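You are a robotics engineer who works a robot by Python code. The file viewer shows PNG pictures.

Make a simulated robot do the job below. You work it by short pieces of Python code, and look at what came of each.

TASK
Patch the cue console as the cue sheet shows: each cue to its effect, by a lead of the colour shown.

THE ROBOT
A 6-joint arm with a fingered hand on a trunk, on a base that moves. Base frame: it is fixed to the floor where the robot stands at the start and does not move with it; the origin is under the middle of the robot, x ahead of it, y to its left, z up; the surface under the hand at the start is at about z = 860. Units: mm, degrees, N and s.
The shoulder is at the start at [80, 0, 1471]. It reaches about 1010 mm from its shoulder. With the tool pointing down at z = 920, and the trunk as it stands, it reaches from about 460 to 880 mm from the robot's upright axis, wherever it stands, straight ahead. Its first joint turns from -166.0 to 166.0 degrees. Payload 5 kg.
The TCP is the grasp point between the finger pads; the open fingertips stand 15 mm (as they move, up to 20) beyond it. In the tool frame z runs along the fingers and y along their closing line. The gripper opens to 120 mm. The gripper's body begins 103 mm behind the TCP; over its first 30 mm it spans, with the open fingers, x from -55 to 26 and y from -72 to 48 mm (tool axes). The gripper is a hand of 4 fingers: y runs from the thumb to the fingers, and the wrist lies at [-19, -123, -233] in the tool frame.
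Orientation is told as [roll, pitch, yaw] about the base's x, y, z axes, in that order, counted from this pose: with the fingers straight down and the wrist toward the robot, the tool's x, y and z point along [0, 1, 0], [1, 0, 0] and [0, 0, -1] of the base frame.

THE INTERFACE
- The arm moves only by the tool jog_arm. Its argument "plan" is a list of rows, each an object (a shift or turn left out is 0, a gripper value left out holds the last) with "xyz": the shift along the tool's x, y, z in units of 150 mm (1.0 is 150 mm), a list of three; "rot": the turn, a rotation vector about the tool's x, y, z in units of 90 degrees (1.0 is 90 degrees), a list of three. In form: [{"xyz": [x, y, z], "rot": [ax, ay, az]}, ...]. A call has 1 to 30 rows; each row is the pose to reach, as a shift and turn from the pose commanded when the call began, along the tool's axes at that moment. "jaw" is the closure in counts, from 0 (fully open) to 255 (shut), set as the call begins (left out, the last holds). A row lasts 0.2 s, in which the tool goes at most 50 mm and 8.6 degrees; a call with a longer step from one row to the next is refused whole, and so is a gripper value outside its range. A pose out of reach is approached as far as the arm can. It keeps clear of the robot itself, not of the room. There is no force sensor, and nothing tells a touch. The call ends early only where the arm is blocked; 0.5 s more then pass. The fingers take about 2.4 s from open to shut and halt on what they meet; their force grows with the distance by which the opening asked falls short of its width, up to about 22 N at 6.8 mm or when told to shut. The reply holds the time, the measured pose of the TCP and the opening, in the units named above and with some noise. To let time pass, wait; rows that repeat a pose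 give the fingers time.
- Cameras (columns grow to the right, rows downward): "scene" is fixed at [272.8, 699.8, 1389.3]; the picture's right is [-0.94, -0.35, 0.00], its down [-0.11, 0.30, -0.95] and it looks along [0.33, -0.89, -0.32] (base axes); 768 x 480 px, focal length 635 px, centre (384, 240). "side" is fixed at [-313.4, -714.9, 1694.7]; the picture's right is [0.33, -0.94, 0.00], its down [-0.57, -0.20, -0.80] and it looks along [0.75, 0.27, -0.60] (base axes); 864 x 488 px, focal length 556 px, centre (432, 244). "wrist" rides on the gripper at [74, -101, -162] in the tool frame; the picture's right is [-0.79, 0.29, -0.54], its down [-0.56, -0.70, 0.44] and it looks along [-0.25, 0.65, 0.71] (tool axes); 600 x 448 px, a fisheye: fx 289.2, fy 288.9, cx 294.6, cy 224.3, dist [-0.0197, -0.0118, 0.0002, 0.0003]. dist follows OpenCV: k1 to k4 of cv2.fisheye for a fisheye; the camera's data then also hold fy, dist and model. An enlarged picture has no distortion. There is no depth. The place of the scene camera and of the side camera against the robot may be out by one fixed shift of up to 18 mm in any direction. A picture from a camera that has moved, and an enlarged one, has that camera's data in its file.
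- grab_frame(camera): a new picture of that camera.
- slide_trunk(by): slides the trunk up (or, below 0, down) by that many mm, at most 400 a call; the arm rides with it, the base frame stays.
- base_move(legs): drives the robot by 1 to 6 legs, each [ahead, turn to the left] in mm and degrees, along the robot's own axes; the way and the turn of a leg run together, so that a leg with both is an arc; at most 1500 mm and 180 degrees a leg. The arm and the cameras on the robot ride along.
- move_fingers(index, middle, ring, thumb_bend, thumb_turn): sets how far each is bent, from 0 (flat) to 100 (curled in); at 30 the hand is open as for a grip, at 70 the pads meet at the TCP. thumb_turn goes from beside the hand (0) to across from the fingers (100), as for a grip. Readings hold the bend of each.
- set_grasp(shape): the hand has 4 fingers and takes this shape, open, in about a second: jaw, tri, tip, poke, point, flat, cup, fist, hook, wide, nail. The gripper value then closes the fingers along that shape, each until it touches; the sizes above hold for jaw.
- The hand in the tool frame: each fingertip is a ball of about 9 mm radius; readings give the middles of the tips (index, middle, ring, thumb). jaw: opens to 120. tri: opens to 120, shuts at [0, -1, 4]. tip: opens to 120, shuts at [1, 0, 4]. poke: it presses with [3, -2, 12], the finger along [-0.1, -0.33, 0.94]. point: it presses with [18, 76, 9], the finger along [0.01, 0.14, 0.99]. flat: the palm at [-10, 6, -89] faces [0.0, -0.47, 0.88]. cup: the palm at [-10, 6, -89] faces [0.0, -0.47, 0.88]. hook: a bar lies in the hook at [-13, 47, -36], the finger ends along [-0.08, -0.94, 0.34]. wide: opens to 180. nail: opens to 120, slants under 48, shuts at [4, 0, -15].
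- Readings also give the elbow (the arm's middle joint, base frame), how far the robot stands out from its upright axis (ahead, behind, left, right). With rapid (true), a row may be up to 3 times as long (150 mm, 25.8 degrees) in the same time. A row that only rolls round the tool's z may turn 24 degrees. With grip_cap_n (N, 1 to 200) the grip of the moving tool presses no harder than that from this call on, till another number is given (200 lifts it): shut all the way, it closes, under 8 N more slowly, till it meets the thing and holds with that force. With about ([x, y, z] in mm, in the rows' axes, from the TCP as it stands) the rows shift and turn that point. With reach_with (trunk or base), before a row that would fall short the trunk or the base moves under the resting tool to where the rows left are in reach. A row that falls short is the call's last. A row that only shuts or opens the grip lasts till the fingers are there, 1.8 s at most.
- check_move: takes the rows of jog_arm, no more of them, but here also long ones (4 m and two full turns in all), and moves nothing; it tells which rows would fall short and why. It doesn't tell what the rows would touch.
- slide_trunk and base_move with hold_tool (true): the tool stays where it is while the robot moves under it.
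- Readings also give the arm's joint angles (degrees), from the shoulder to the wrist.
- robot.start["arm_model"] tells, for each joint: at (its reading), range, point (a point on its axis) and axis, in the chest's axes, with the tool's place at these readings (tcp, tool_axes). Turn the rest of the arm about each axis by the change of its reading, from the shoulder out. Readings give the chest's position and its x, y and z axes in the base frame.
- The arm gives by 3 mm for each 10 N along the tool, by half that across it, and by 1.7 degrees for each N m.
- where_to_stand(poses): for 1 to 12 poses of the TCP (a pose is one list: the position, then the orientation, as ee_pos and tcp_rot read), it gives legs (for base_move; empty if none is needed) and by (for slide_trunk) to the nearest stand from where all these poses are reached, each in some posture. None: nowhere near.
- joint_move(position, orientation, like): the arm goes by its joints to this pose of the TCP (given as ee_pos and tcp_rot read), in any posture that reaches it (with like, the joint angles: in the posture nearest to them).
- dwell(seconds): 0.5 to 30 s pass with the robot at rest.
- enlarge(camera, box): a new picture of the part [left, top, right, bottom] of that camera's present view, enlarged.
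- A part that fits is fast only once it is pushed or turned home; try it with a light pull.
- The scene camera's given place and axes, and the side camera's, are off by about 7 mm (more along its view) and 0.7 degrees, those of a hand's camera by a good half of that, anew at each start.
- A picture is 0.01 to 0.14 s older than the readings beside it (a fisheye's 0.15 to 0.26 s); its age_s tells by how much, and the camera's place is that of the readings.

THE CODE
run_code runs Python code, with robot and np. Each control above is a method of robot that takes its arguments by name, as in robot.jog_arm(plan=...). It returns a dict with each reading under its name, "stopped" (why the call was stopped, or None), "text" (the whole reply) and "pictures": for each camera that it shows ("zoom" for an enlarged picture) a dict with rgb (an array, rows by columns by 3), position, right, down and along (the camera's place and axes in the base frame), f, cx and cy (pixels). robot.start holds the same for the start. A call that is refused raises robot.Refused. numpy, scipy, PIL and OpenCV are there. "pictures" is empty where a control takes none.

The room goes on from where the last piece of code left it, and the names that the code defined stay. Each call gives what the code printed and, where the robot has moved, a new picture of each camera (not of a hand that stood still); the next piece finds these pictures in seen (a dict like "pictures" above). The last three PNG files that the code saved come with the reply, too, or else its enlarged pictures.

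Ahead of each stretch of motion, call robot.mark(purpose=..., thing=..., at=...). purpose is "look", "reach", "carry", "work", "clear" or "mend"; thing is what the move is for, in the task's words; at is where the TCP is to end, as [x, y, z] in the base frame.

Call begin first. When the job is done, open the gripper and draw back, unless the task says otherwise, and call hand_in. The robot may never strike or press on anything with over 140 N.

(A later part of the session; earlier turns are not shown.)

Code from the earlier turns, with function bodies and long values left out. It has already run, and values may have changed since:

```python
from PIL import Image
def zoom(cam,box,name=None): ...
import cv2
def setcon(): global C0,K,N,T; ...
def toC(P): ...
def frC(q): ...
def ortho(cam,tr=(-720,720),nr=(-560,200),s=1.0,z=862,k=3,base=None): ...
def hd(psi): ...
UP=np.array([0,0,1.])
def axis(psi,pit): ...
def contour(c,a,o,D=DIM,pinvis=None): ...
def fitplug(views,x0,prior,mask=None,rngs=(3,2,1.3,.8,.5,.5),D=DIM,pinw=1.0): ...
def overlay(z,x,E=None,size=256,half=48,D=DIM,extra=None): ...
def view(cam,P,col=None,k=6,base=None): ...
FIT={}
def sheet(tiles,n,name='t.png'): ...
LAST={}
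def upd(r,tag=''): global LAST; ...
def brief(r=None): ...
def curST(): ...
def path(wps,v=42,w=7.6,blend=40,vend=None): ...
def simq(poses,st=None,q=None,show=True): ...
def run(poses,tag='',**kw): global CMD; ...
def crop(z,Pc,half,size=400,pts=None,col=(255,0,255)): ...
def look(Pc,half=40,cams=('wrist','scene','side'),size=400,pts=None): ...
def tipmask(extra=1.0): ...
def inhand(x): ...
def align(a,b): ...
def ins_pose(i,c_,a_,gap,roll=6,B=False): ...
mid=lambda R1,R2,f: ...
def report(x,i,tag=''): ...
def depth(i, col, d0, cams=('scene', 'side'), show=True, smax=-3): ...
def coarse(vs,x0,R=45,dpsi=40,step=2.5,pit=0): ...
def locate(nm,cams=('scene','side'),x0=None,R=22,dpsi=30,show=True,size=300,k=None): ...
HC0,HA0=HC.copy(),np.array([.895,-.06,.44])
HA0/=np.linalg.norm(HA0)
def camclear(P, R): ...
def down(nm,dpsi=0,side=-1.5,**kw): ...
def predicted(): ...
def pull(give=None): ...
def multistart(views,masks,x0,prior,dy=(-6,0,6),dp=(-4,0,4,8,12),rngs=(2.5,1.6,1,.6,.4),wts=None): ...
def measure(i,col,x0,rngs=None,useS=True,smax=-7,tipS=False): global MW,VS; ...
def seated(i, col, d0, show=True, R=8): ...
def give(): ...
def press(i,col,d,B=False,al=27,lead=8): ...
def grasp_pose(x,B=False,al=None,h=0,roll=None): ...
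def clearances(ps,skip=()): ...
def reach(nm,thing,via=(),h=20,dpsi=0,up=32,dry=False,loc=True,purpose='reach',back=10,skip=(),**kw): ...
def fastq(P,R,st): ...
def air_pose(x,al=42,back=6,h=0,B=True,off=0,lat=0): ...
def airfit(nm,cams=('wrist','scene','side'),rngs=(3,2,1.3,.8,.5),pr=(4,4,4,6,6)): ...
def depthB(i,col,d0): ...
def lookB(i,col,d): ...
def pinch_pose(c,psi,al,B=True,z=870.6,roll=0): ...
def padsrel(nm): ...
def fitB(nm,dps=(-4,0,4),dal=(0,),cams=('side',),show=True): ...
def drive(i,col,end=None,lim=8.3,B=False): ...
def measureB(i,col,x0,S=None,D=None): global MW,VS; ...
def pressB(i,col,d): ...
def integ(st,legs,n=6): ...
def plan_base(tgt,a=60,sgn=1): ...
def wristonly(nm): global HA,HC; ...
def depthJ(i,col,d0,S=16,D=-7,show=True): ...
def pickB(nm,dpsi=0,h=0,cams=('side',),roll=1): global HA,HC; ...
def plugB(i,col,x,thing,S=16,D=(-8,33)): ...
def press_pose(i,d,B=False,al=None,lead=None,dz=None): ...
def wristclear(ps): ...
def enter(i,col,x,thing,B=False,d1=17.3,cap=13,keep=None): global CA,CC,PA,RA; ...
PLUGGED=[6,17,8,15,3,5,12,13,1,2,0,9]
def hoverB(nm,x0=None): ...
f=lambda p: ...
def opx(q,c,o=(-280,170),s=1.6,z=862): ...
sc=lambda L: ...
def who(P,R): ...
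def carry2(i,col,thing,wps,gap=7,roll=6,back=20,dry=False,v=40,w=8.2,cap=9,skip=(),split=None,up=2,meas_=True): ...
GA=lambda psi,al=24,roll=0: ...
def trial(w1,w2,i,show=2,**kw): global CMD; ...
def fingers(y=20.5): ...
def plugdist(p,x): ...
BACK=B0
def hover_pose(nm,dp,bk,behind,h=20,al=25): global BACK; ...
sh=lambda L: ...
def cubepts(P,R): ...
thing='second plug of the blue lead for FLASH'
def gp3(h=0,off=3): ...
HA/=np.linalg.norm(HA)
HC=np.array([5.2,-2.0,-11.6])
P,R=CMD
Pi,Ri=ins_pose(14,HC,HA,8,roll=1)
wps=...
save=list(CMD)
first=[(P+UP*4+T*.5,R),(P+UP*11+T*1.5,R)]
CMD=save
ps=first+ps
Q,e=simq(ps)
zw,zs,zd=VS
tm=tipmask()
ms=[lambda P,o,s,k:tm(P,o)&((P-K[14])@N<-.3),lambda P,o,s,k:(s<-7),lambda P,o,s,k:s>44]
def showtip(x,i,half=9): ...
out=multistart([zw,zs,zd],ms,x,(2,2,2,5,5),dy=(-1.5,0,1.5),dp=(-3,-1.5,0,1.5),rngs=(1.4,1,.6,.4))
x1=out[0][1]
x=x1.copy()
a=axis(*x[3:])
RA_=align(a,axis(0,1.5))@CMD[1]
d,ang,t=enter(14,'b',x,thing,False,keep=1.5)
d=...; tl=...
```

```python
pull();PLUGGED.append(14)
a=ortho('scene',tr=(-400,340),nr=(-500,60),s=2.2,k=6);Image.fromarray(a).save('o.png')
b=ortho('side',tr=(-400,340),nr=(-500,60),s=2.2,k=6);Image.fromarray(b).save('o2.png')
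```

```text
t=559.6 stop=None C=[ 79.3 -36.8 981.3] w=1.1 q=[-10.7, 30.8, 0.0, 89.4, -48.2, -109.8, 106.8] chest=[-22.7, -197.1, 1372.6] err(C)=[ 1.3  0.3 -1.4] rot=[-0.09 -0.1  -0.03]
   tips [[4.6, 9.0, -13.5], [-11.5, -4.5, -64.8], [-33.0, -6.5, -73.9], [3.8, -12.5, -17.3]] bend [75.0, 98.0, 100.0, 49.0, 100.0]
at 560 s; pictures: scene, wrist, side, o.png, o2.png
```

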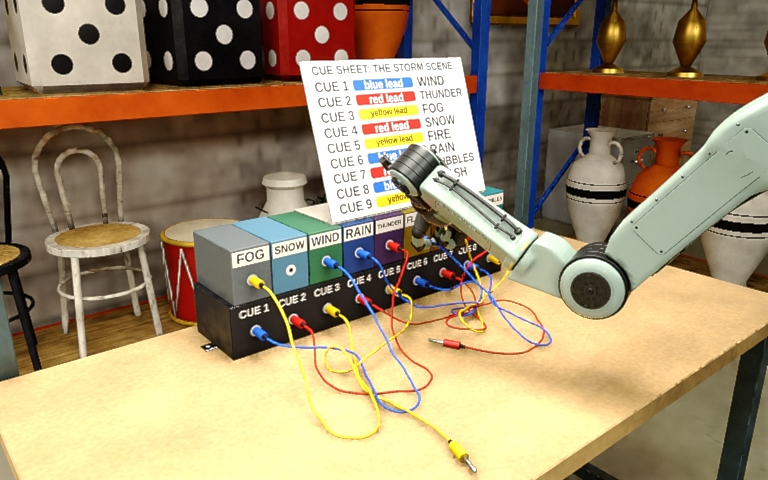

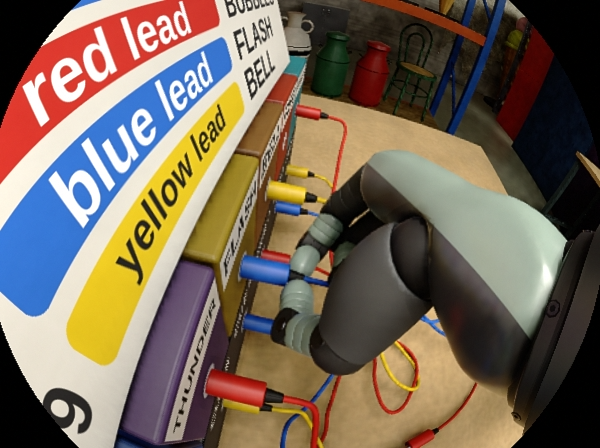

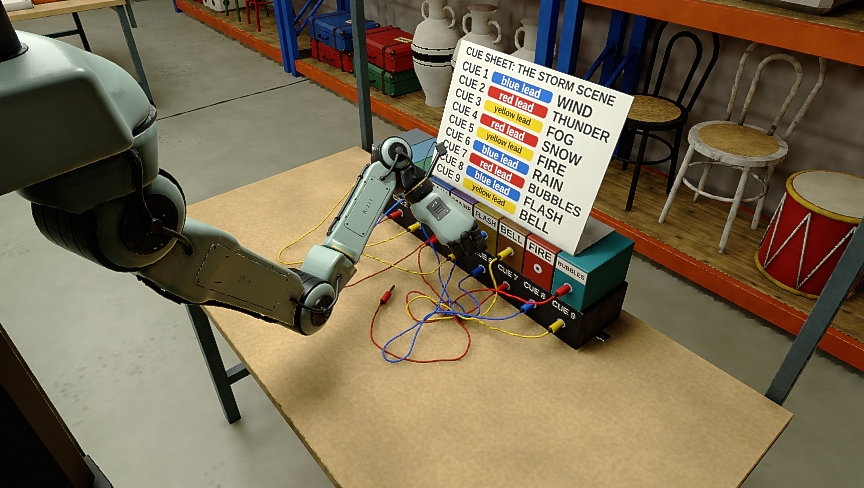

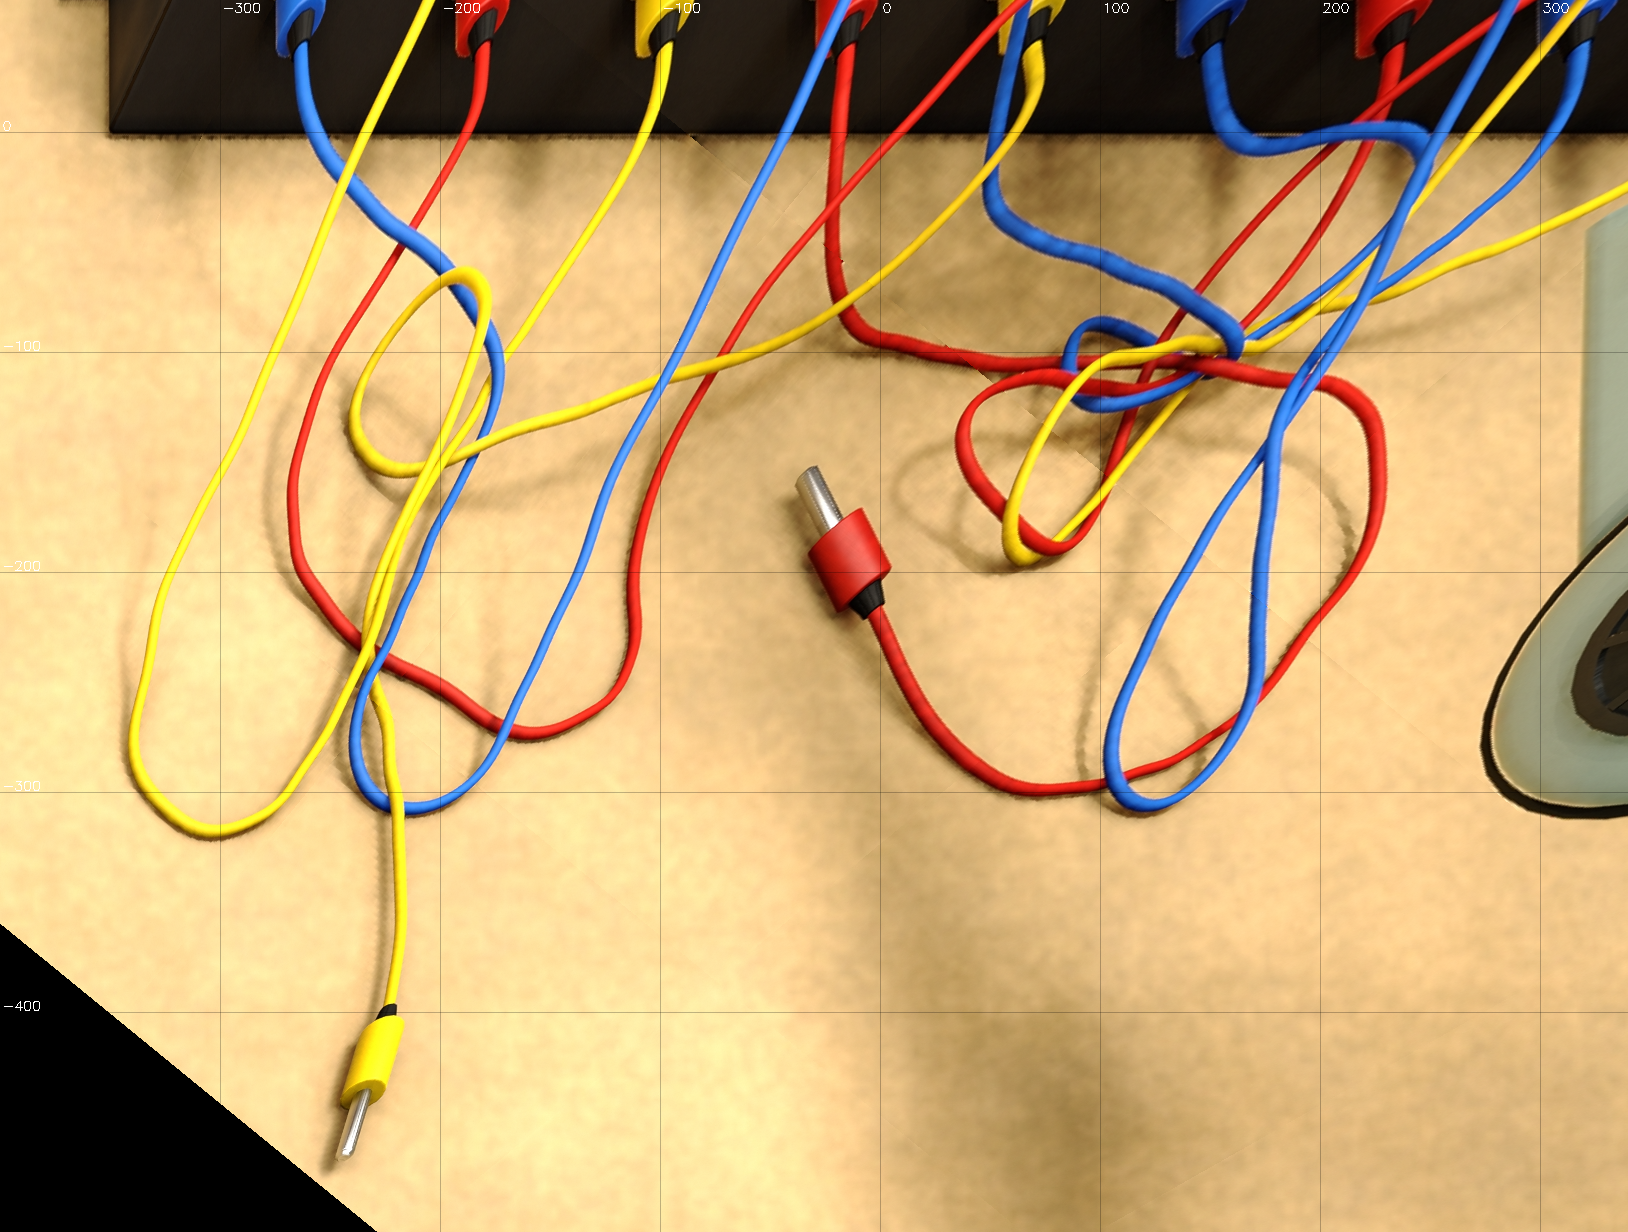

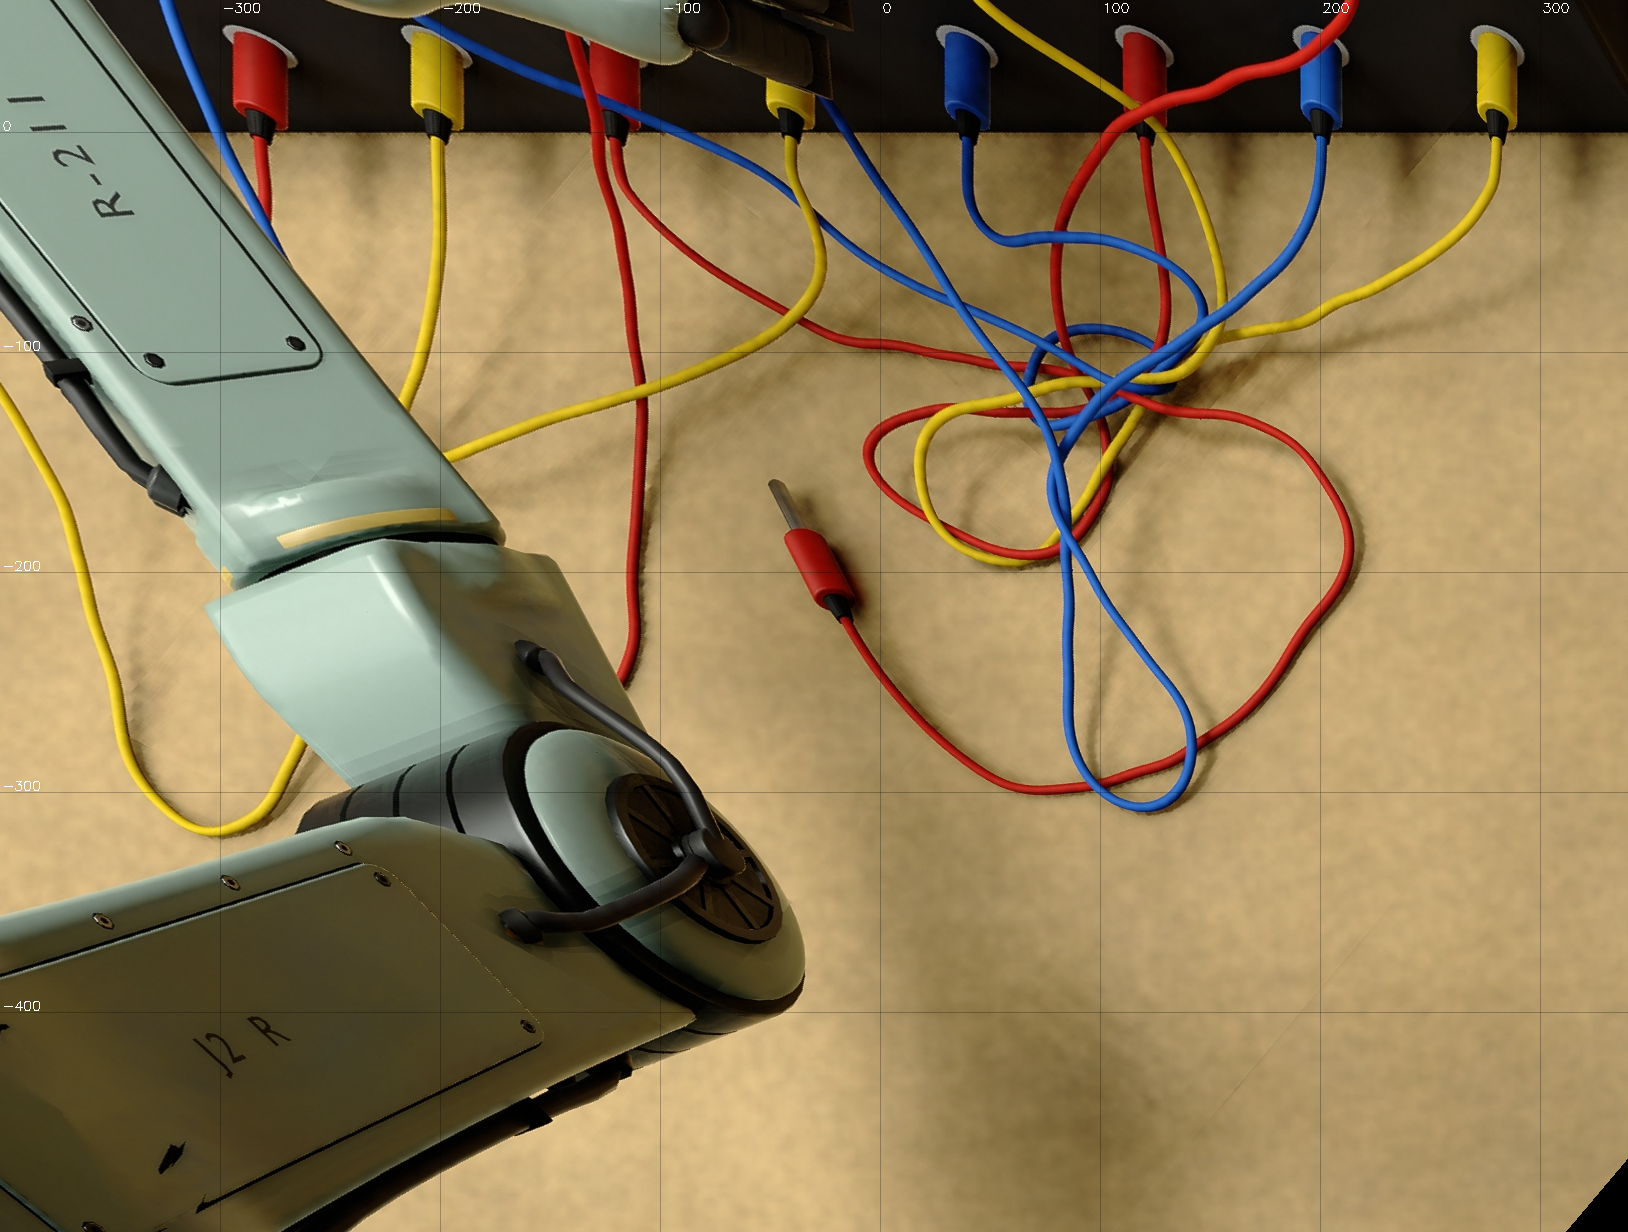

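```python
z=zoom('scene',[315,335,445,420]);im=Image.fromarray(z['rgb']);im.resize((im.width*2,im.height*2),Image.LANCZOS).save('z1.png')
z=zoom('side',[340,205,440,290]);im=Image.fromarray(z['rgb']);im.save('z2.png')
tl=locate('Y2b',cams=('scene',),x0=(-235,-428,192),R=14,dpsi=20,show=False)+locate('R2b',R=10,dpsi=15,show=False)
```

```text
Y2b ('scene',) [-236.65 -428.41  867.5 ] psi 196.9 score 1.43 n [76] moved 71.4
R2b ('scene', 'side') [ -22.2  -202.56  867.64] psi -27.0 score 1.37 n [70, 52] moved 1.3
at 560 s; pictures: z1.png, z2.png
```

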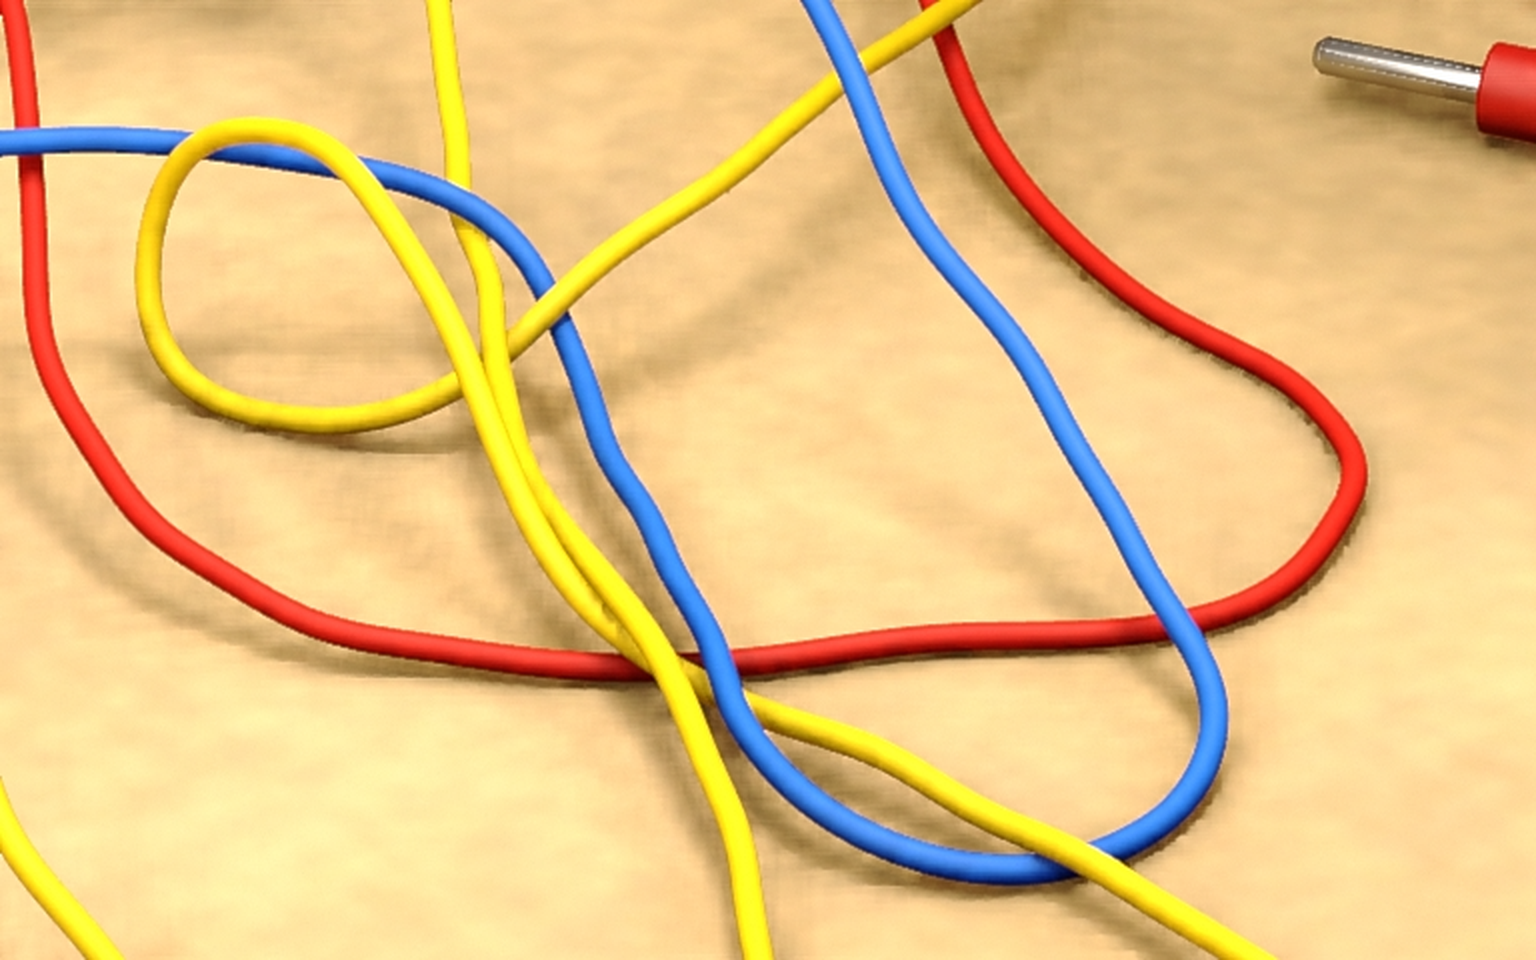

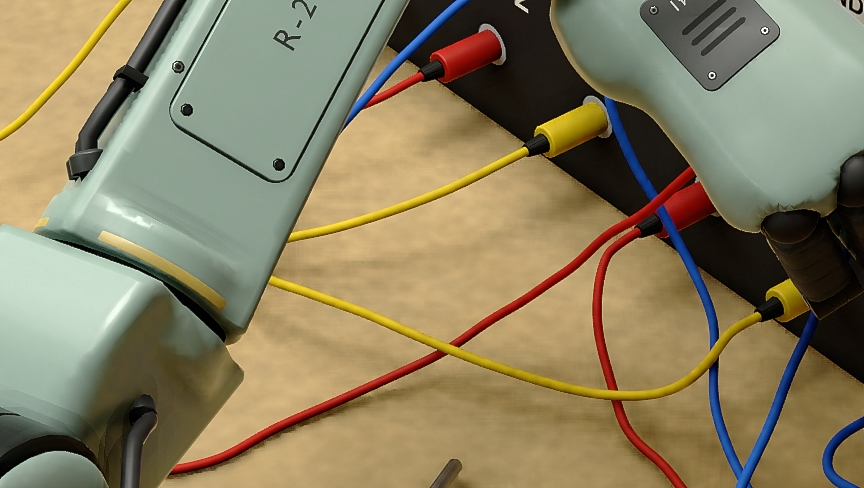

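```python
thing='second plug of the red lead for SNOW'
B0=BACK;BACK=5
x=FIT['R2b'].copy();x[3]+=12;Pg,Rg=grasp_pose(x,al=25);R=CMD[1]
via=[(frC([30,-190,985]),GA(-5,34,4))]
ps=reach('R2b',thing,via=via,up=20,back=24,dpsi=12,al=25,dry=True,skip=(14,));BACK=B0
F=fingers(23.5);q=toC(Pg+F[:,:3]@Rg.T)
tl=[]
for cm in('side','scene'):
    im=ortho(cm,tr=(-110,130),nr=(-300,-90),s=3,k=6,z=866)
    for k in(0,4,9,10,14,24,25): cv2.circle(im,(int((q[k,0]+110)*3),int((-90-q[k,1])*3)),int(F[k,3]*3),(0,255,0),1)
    tl.append(im)
sheet(tl,2);print([toC(p[0]).round().tolist() for p in ps])
```

```text
rows 11 maxerr 0.0 qmin [ -28.    4.   90.  -50. -114.  102.] qmax [ -11.   31.  123.  -45. -102.  109.] maxstep 9 elbow [  96. -606.  969.]
hand-console 67 (row 0) hand-plugs 30 (row 0) cam 135 / 99
[[78.0, -37.0, 983.0], [78.0, -49.0, 993.0], [71.0, -79.0, 1000.0], [58.0, -116.0, 995.0], [44.0, -153.0, 990.0], [28.0, -187.0, 979.0], [7.0, -196.0, 947.0], [-13.0, -202.0, 913.0], [-21.0, -204.0, 888.0], [-21.0, -204.0, 875.0]]
at 560 s; pictures: t.png
```

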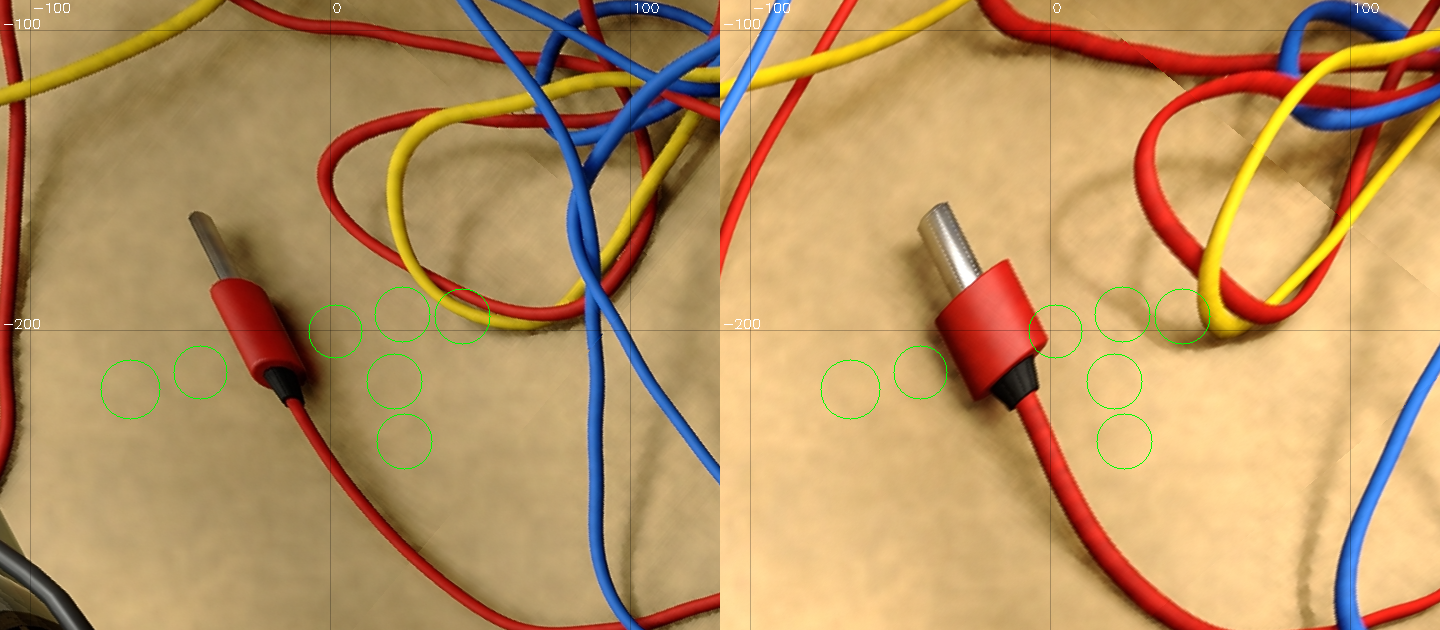

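```python
BACK=5
via=[(frC([62,-105,997]),GA(3,33,4)),(frC([15,-190,975]),GA(-8,33,4))]
tl=reach('R2b',thing,via=via,up=15,back=22,dpsi=12,al=25,skip=(14,));BACK=B0
o,t2_=depth(14,'b',29,show=False);sheet([cv2.resize(tl[0],(450,450))]+t2_,3)
```

```text
rows 11 maxerr 0.0 qmin [ -28.    4.   90.  -49. -112.  103.] qmax [ -11.   31.  121.  -45. -102.  109.] maxstep 9 elbow [  96. -606.  969.]
hand-console 68 (row 0) hand-plugs 30 (row 0) cam 138 / 99
t=562.7 stop=None C=[ -21.7 -203.   875.1] w=28.0 q=[-28.2, 4.9, 0.0, 109.9, -44.9, -103.9, 106.4] chest=[-23.1, -196.8, 1372.6] err(C)=[-0.3  1.2  0.3] rot=[0.05 0.1  0.13]
   tips [[4.1, 23.0, -14.6], [-11.1, -4.7, -56.1], [-33.7, -9.0, -64.8], [3.3, -24.1, -17.0]] bend [71.0, 93.0, 95.0, 48.0, 100.0]
R2b ('wrist',) [ -21.9  -201.76  867.5 ] psi -26.8 score 1.00 n [64] moved 0.9
scene depth 29.9 tilt [ 0.33 -1.38] n 19 43
side depth 29.9 tilt [-0.02 -1.65] n 19 43
at 563 s; pictures: scene, wrist, side, t.png
```

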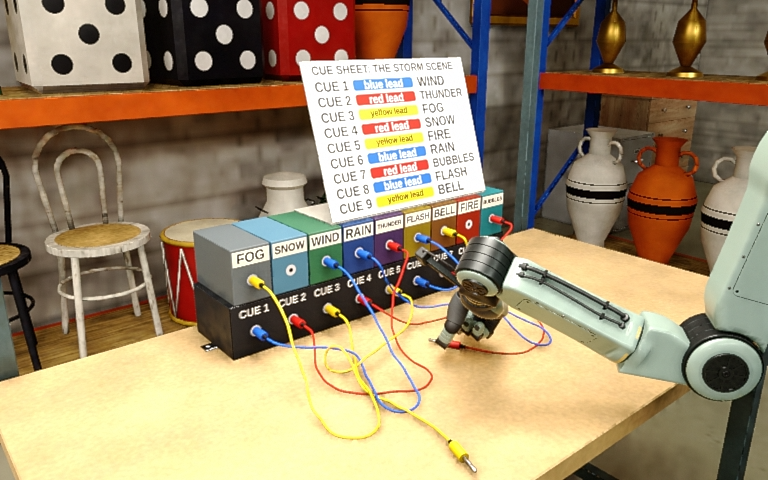

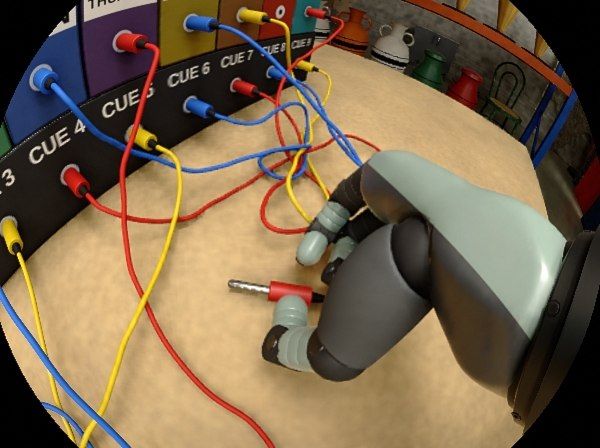

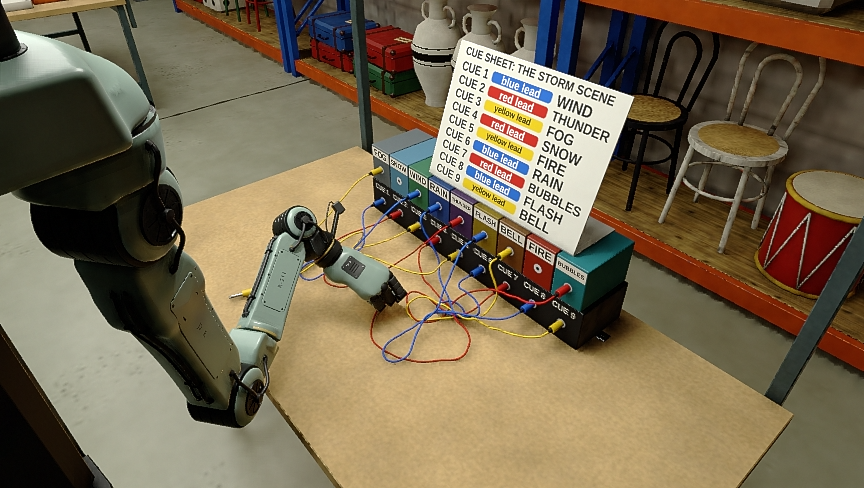

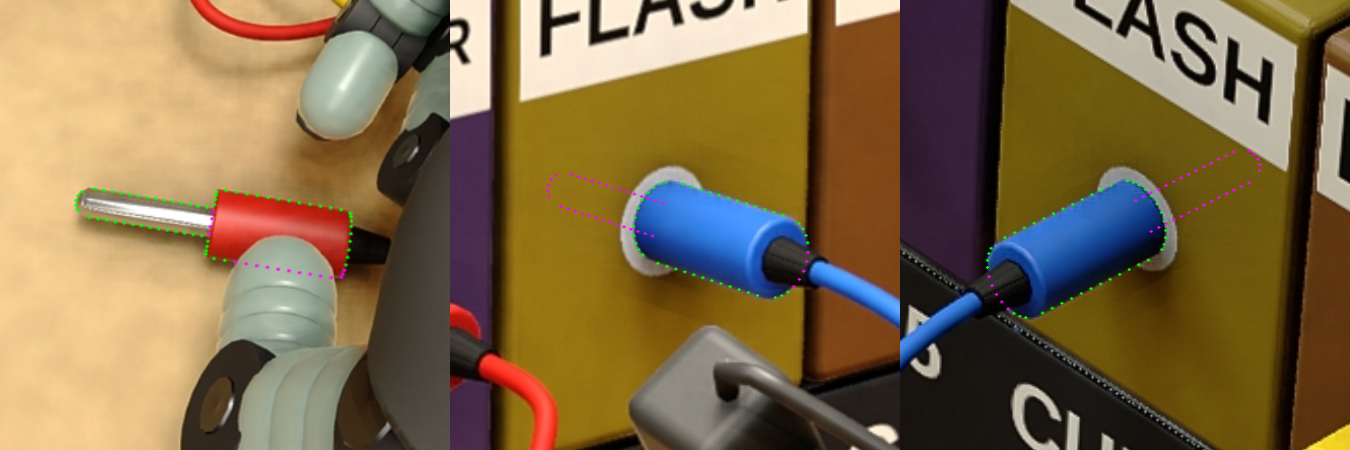

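```python
def shut2(nm,dps=0):
    global HC,HA
    r=run([tuple(CMD)],'close',jaw=255,grip_cap_n=6)
    if LAST['gripper_width']>12: brief(upd(robot.dwell(seconds=0.5)))
    x0=FIT[nm].copy();x0[3]+=dps
    b=robot.grab_frame(camera='wrist')['pictures']['wrist'];z=view('wrist',x0[:3]+14*hd(x0[3]),nm[0].lower(),k=4,base=b)
    xc=coarse([z],x0,7,14,1.5)[0];x,E=fitplug([z],xc,[5,5,.02,6,.3],rngs=(3,2.5,2,1.3,.8,.5),mask=tipmask())
    HC,HA=inhand(x);print('in hand',HC,HA,'n',E[0][2].sum(),toC(x[:3]),x[3:]);FIT[nm]=x
    return overlay(z,x,E[0],450,45)
BACK=5;h=down('R2b',dpsi=10,al=25);BACK=B0;tl=[]
if h<875: tl=[shut2('R2b',5)]
sheet(tl+look(FIT['R2b'][:3],45,cams=('scene','side'),size=450),3)
```

```text
rows 4 maxerr 0.0 qmin [ -28.    3.  108.  -45. -103.  106.] qmax [ -28.    5.  110.  -44. -100.  107.] maxstep 1 elbow [  99. -610.  969.]
t=564.2 stop=None C=[ -21.4 -203.8  854.3] w=28.0 q=[-27.9, 3.5, 0.0, 108.1, -43.8, -100.5, 107.3] chest=[-23.2, -196.8, 1372.6] err(C)=[ 0.4  0.5 -0.5] rot=[ 0.14 -0.1   0.17]
   tips [[4.1, 23.0, -14.6], [-11.1, -4.7, -56.1], [-33.7, -9.0, -64.8], [3.3, -24.1, -17.0]] bend [71.0, 93.0, 95.0, 48.0, 100.0]
pads along,lat,z [[-8.5, 21.8, 869.2], [-1.9, -24.8, 871.2]]
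t=565.9 stop=None C=[ -21.3 -204.   854.3] w=8.9 q=[-27.9, 3.5, 0.0, 108.1, -43.8, -100.5, 107.3] chest=[-23.2, -196.8, 1372.6] err(C)=[ 0.5  0.3 -0.5] rot=[ 0.14 -0.1   0.17]
   tips [[5.2, 10.2, -14.9], [-10.7, -3.7, -62.7], [-33.4, -7.7, -70.8], [3.1, -17.8, -17.2]] bend [74.0, 97.0, 98.0, 48.0, 100.0]
in hand [  7.72  -1.94 -10.96] [ 0.89 -0.18  0.41] n 59 [ -23.77 -202.23  867.5 ] [-27.05   0.37]
at 566 s; pictures: scene, wrist, side, t.png
```

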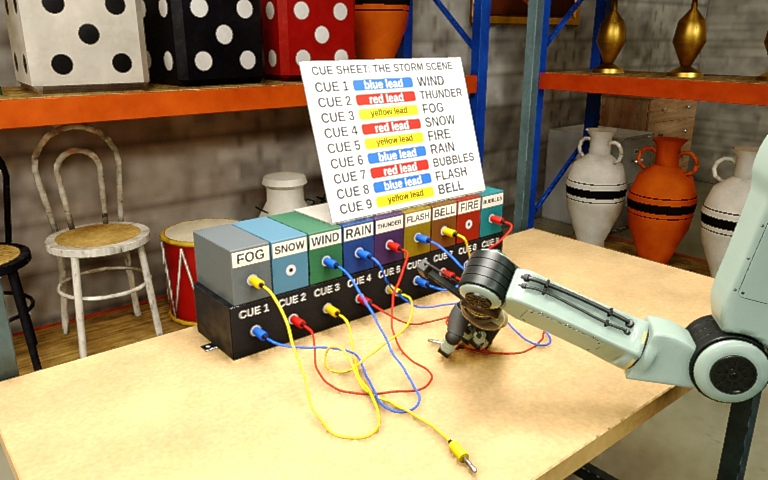

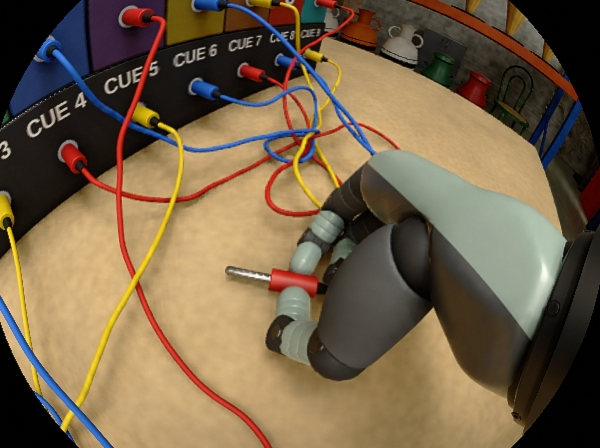

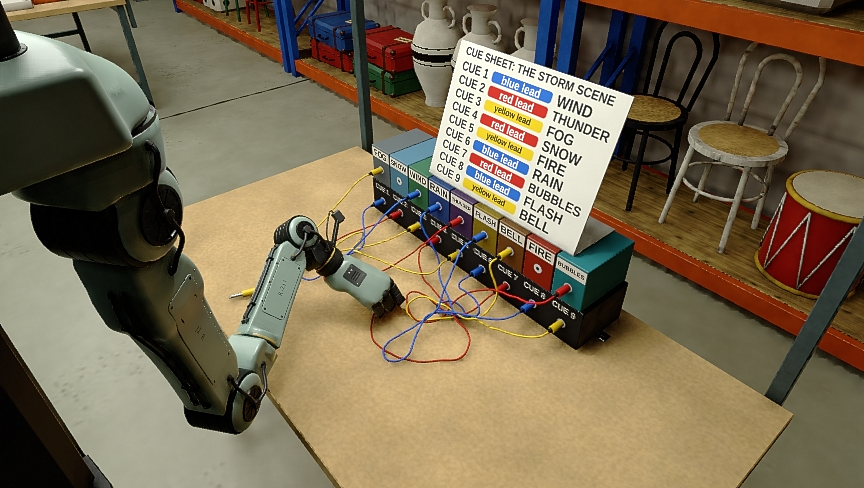

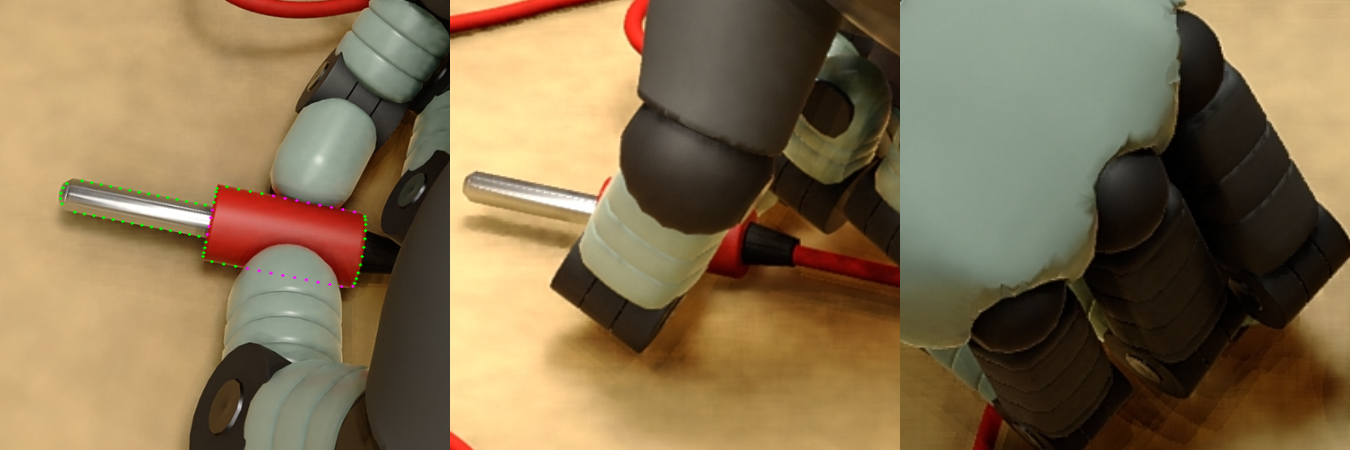

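```python
P,R=CMD
save=list(CMD);first=[(P+UP*4,R),(P+UP*11,R)];CMD=[first[-1][0],R]
ps=first+path([(P+UP*32-T*8,R),(frC([-120,-240,935]),GA(-50,26,3)),(frC([-245,-215,955]),GA(-68,26,3))],v=36,blend=30);CMD=save
Q,e=simq(ps);clearances(ps);assert e<1
robot.mark(purpose='carry',thing=thing,at=(K[10]-50*N).round().tolist())
run(ps,'draw',jaw=255,grip_cap_n=9)
a=ortho('scene',tr=(-400,340),nr=(-400,60),s=1.6,k=6);b=ortho('side',tr=(-400,340),nr=(-400,60),s=1.6,k=6)
Image.fromarray(np.vstack([a,b])).save('o.png')
```

```text
rows 13 maxerr 0.0 qmin [ -36.    3.  109.  -45. -103.   70.] qmax [-28.  14. 124. -23. -92. 107.] maxstep 5 elbow [  99. -618.  968.]
hand-console 146 (row 12) hand-plugs 99 (row 0) cam 221 / 99
t=569.2 stop=None C=[-244.6 -214.6  955.5] w=7.1 q=[-36.4, 13.9, 0.0, 113.2, -23.5, -91.5, 70.1] chest=[-23.2, -196.7, 1372.6] err(C)=[0.4 0.4 0.5] rot=[-0.05  0.11  0.1 ]
   tips [[5.2, 11.0, -14.9], [-11.4, -3.1, -69.0], [-34.2, -5.0, -77.3], [2.7, -17.6, -16.9]] bend [75.0, 100.0, 100.0, 48.0, 100.0]
at 569 s; pictures: scene, wrist, side, o.png
```

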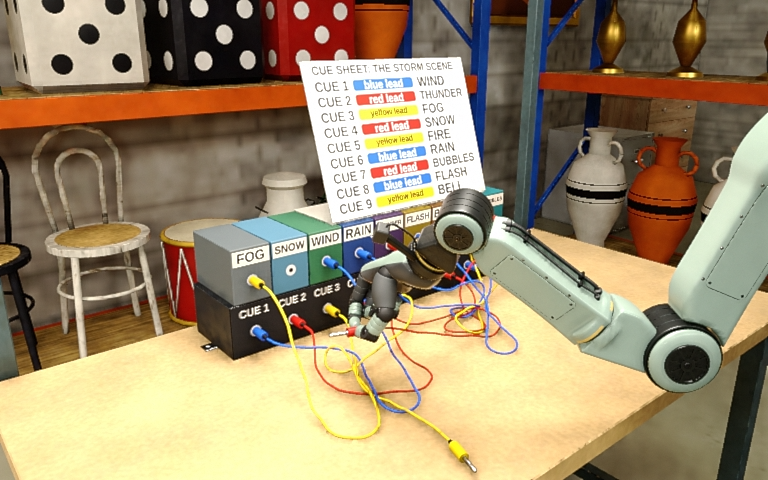

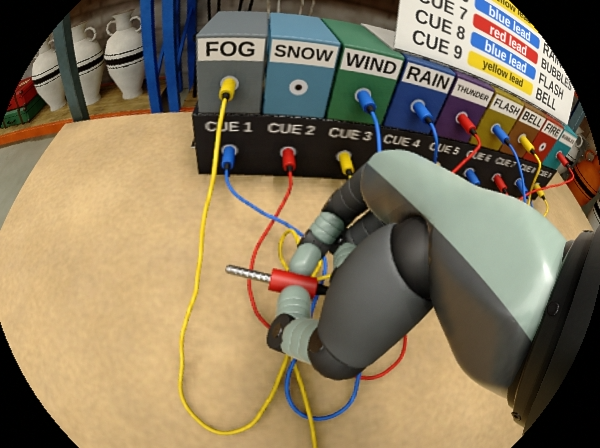

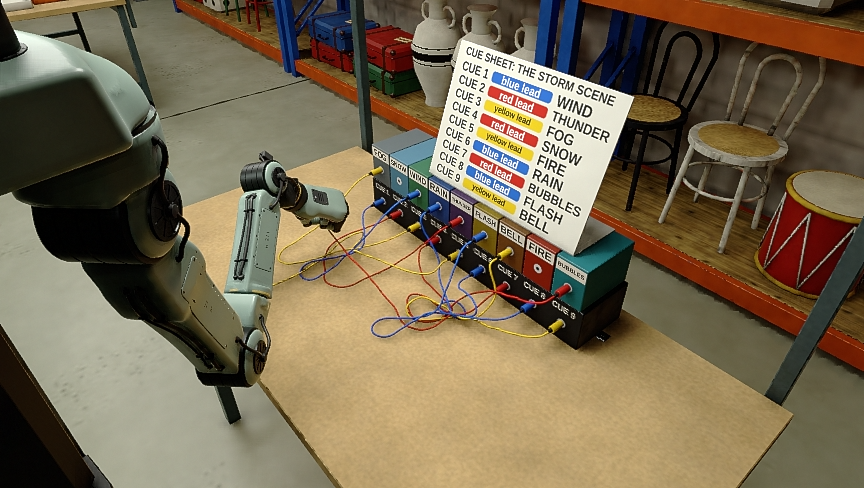

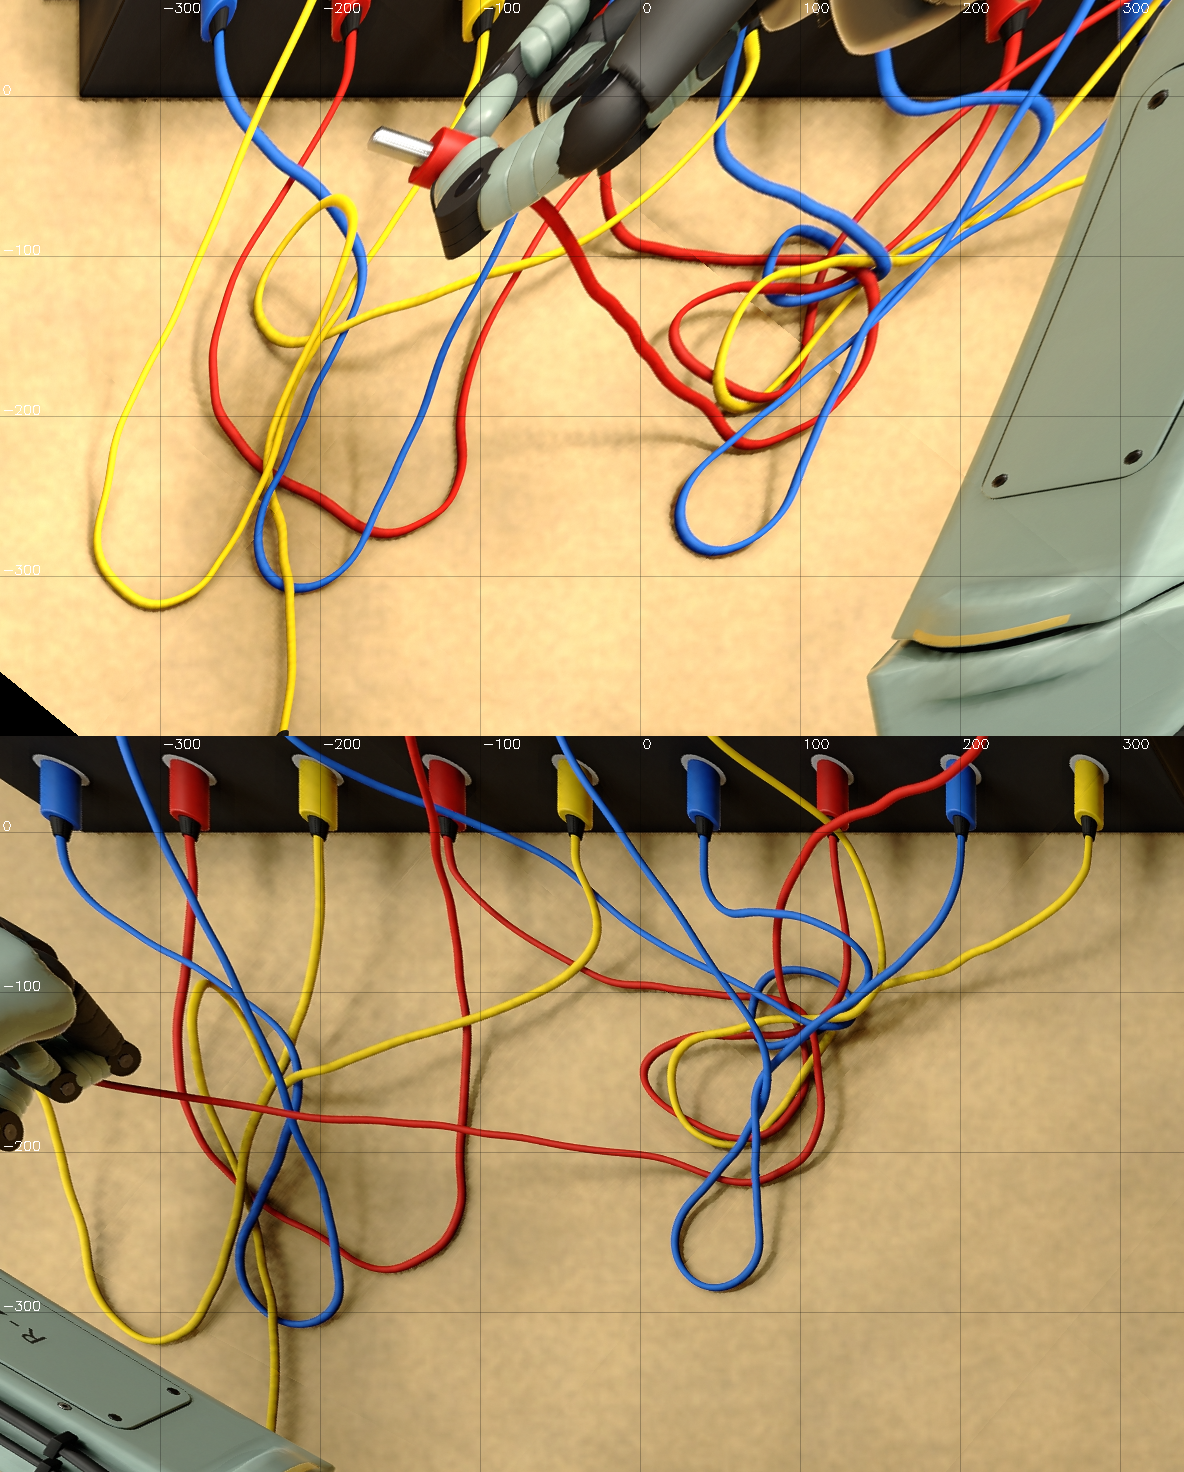

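```python
b=robot.grab_frame(camera='wrist')['pictures']['wrist'];x0=predicted();z=view('wrist',x0[:3]+14*axis(*x0[3:]),'r',k=4,base=b)
out=multistart([z],[lambda P,o,s,k:tipmask()(P,o)],x0,(2,2,2,8,8));xx=out[0][1];print(out[0][0],inhand(xx),HC,HA)
HC,HA=(HC+inhand(xx)[0])/2,inhand(xx)[1]*.7+np.array([.9,-.1,.42])*.3;HA/=np.linalg.norm(HA)
Pi,Ri=ins_pose(10,HC,HA,8,roll=3)
wps=[(frC([-325,-205,972]),GA(-62,27,4)),(frC([-258,-130,1000]),GA(-16,29,5))]
ps,Q=carry2(10,'r',thing,wps,gap=8,roll=3,back=22,up=2,v=34,w=7.6,dry=True)
print([who(*p) for p in(ins_pose(10,HC,HA,-17,roll=3),press_pose(10,33))],Q[-4:].round())
```

```text
54.54225628602868 (array([  5.  ,  -2.91, -10.29]), array([ 0.91, -0.17,  0.39])) [  7.72  -1.94 -10.96] [ 0.89 -0.18  0.41]
rows 17 maxerr 0.6 qmin [ -43.   16.   22.  -45. -115.   72.] qmax [-32.  67. 111. -25. -92. 147.] maxstep 17 elbow [  28. -561.  991.]
hand-console 15 (row 14) hand-plugs 3 (row 14) cam 99 / 99
[[(3.1, 11, 2), (12.5, 9, 11), (69.7, 12, 2)], [(5.3, 11, 2), (12.2, 9, 11), (71.1, 12, 2)]] [[ -33.   59.    0.   39.  -39. -110.  141.]
 [ -32.   67.    0.   22.  -38. -103.  145.]
 [ -35.   59.    0.   35.  -43. -108.  143.]
 [ -34.   65.    0.   23.  -42. -103.  147.]]
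at 569 s; pictures: 2107_zoom.png
```

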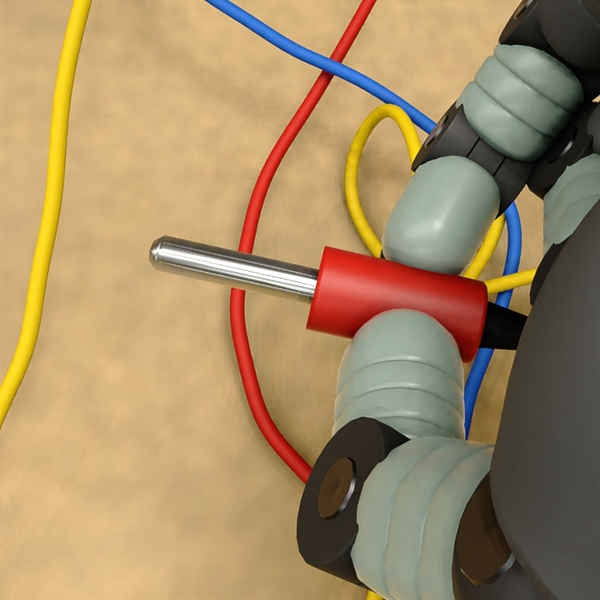

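```python
st0=curST()
def ha(yaw,al): 
    v=np.array([np.cos(np.radians(al))*np.cos(np.radians(yaw)),np.sin(np.radians(yaw)),np.sin(np.radians(al))*np.cos(np.radians(yaw))]);return v
f=lambda q:'--' if q is None else '%d/%d/%d'%(q[3],q[5],q[6])
for legs in([],[[40,0]],[[50,25]],[[90,40]]):
  for dz in(0,40):
    s=(integ(st0,legs)[-1] if legs else list(st0));s=list(s);s[3]+=dz;o=[]
    for yaw,al,ro in((-10,23,3),(-10,23,7),(-15,19,7)):
        o+=[f(fastq(*ins_pose(10,HC,ha(yaw,al),g,roll=ro),s)) for g in(8,-17)]
    o+=['press']+[f(fastq(*press_pose(10,d),s)) for d in(15,33)]
    o+=['Y2b',f(fastq(*grasp_pose(FIT['Y2b'],al=25),s)),'FIRE',f(fastq(*ins_pose(16,HC0,HA0,8,roll=2),s)),f(fastq(*press_pose(16,15),s))]
    print(legs,dz,toC([s[0],s[1],0])[:2].round(),' '.join(o))
```

```text
[] 0 [ 152. -738.] 35/-110/142 -- 42/-111/141 29/-105/144 28/-110/146 -- press 35/-108/143 22/-102/147 Y2b 110/-90/-20 FIRE 103/-103/88 100/-103/93
[] 40 [ 152. -738.] 24/-103/148 -- 36/-106/145 10/-93/151 -- -- press 24/-101/149 -- Y2b 104/-85/-24 FIRE 100/-98/92 97/-99/97
[[40, 0]] 0 [ 145. -699.] -- 44/-114/139 -- 50/-114/138 -- -- press -- 47/-113/139 Y2b 115/-89/-18 FIRE 111/-105/85 108/-105/90
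[[40, 0]] 40 [ 145. -699.] 47/-114/142 38/-109/144 53/-114/141 45/-110/142 -- 33/-109/147 press 47/-111/142 40/-108/144 Y2b 110/-84/-22 FIRE 107/-100/89 105/-100/95
[[50, 25]] 0 [ 133. -693.] -- -- -- -- -- -- press -- 58/-114/132 Y2b 118/-93/-22 FIRE 109/-102/82 107/-102/88
[[50, 25]] 40 [ 133. -693.] -- 50/-112/137 -- 55/-112/136 -- 47/-114/140 press 58/-113/136 53/-110/137 Y2b 112/-88/-27 FIRE 106/-97/86 104/-97/92
[[90, 40]] 0 [ 107. -662.] -- -- -- -- -- -- press -- -- Y2b 123/-96/-26 FIRE 112/-100/78 110/-100/84
[[90, 40]] 40 [ 107. -662.] -- -- -- -- -- -- press -- 67/-114/131 Y2b 117/-91/-31 FIRE 108/-95/82 106/-95/88
at 569 s; pictures: none, as the robot has not moved
```

```python
F=fingers(13.5)
def fclear(P,R,i):
    p=P+F[:,:3]@R.T;x=np.r_[K[i]-15*N,0,0];d1,d2=plugdist(p,x);return '%.0f/%.0f'%((d1-F[:,3]).min(),(d2-F[:,3]).min())
for yaw,al in((-6,23),(-10,23),(-10,19),(-15,23),(-15,19)):
    for ro in(5,8,11,14):
        print(yaw,al,ro,[f(fastq(*ins_pose(10,HC,ha(yaw,al),g,roll=ro),st0)) for g in(8,-17)],fclear(*ins_pose(10,HC,ha(yaw,al),-17,roll=ro),11),fclear(*ins_pose(10,HC,ha(yaw,al),-17,roll=ro),9))
print(fclear(*press_pose(10,33),11))
```

```text
-6 23 5 ['45/-111/136', '34/-105/139'] 11/11 24/28
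-6 23 8 ['49/-111/136', '39/-106/138'] 9/9 24/28
-6 23 11 ['53/-111/135', '44/-107/137'] 8/6 25/29
-6 23 14 ['57/-111/135', '48/-107/136'] 7/5 26/30
-10 23 5 ['39/-111/141', '22/-102/146'] 15/13 23/27
-10 23 8 ['44/-111/140', '31/-105/143'] 13/11 24/28
-10 23 11 ['48/-112/140', '38/-106/142'] 12/9 25/29
-10 23 14 ['52/-112/139', '43/-107/141'] 11/7 26/30
-10 19 5 ['34/-111/140', '--'] 14/13 24/28
-10 19 8 ['40/-112/139', '24/-104/142'] 12/10 24/28
-10 19 11 ['45/-112/138', '33/-106/140'] 11/8 25/29
-10 19 14 ['49/-113/138', '39/-108/139'] 10/6 26/30
-15 23 5 ['28/-109/149', '--'] 19/15 23/28
-15 23 8 ['35/-111/147', '--'] 18/13 24/28
-15 23 11 ['41/-112/146', '26/-104/149'] 17/11 25/29
-15 23 14 ['46/-112/145', '34/-107/147'] 16/9 26/30
-15 19 5 ['20/-107/148', '--'] 18/15 24/28
-15 19 8 ['31/-110/146', '--'] 17/13 24/28
-15 19 11 ['38/-112/144', '16/-101/149'] 15/11 25/29
-15 19 14 ['43/-113/143', '29/-106/145'] 14/9 26/30
18/14
at 569 s; pictures: none, as the robot has not moved
```

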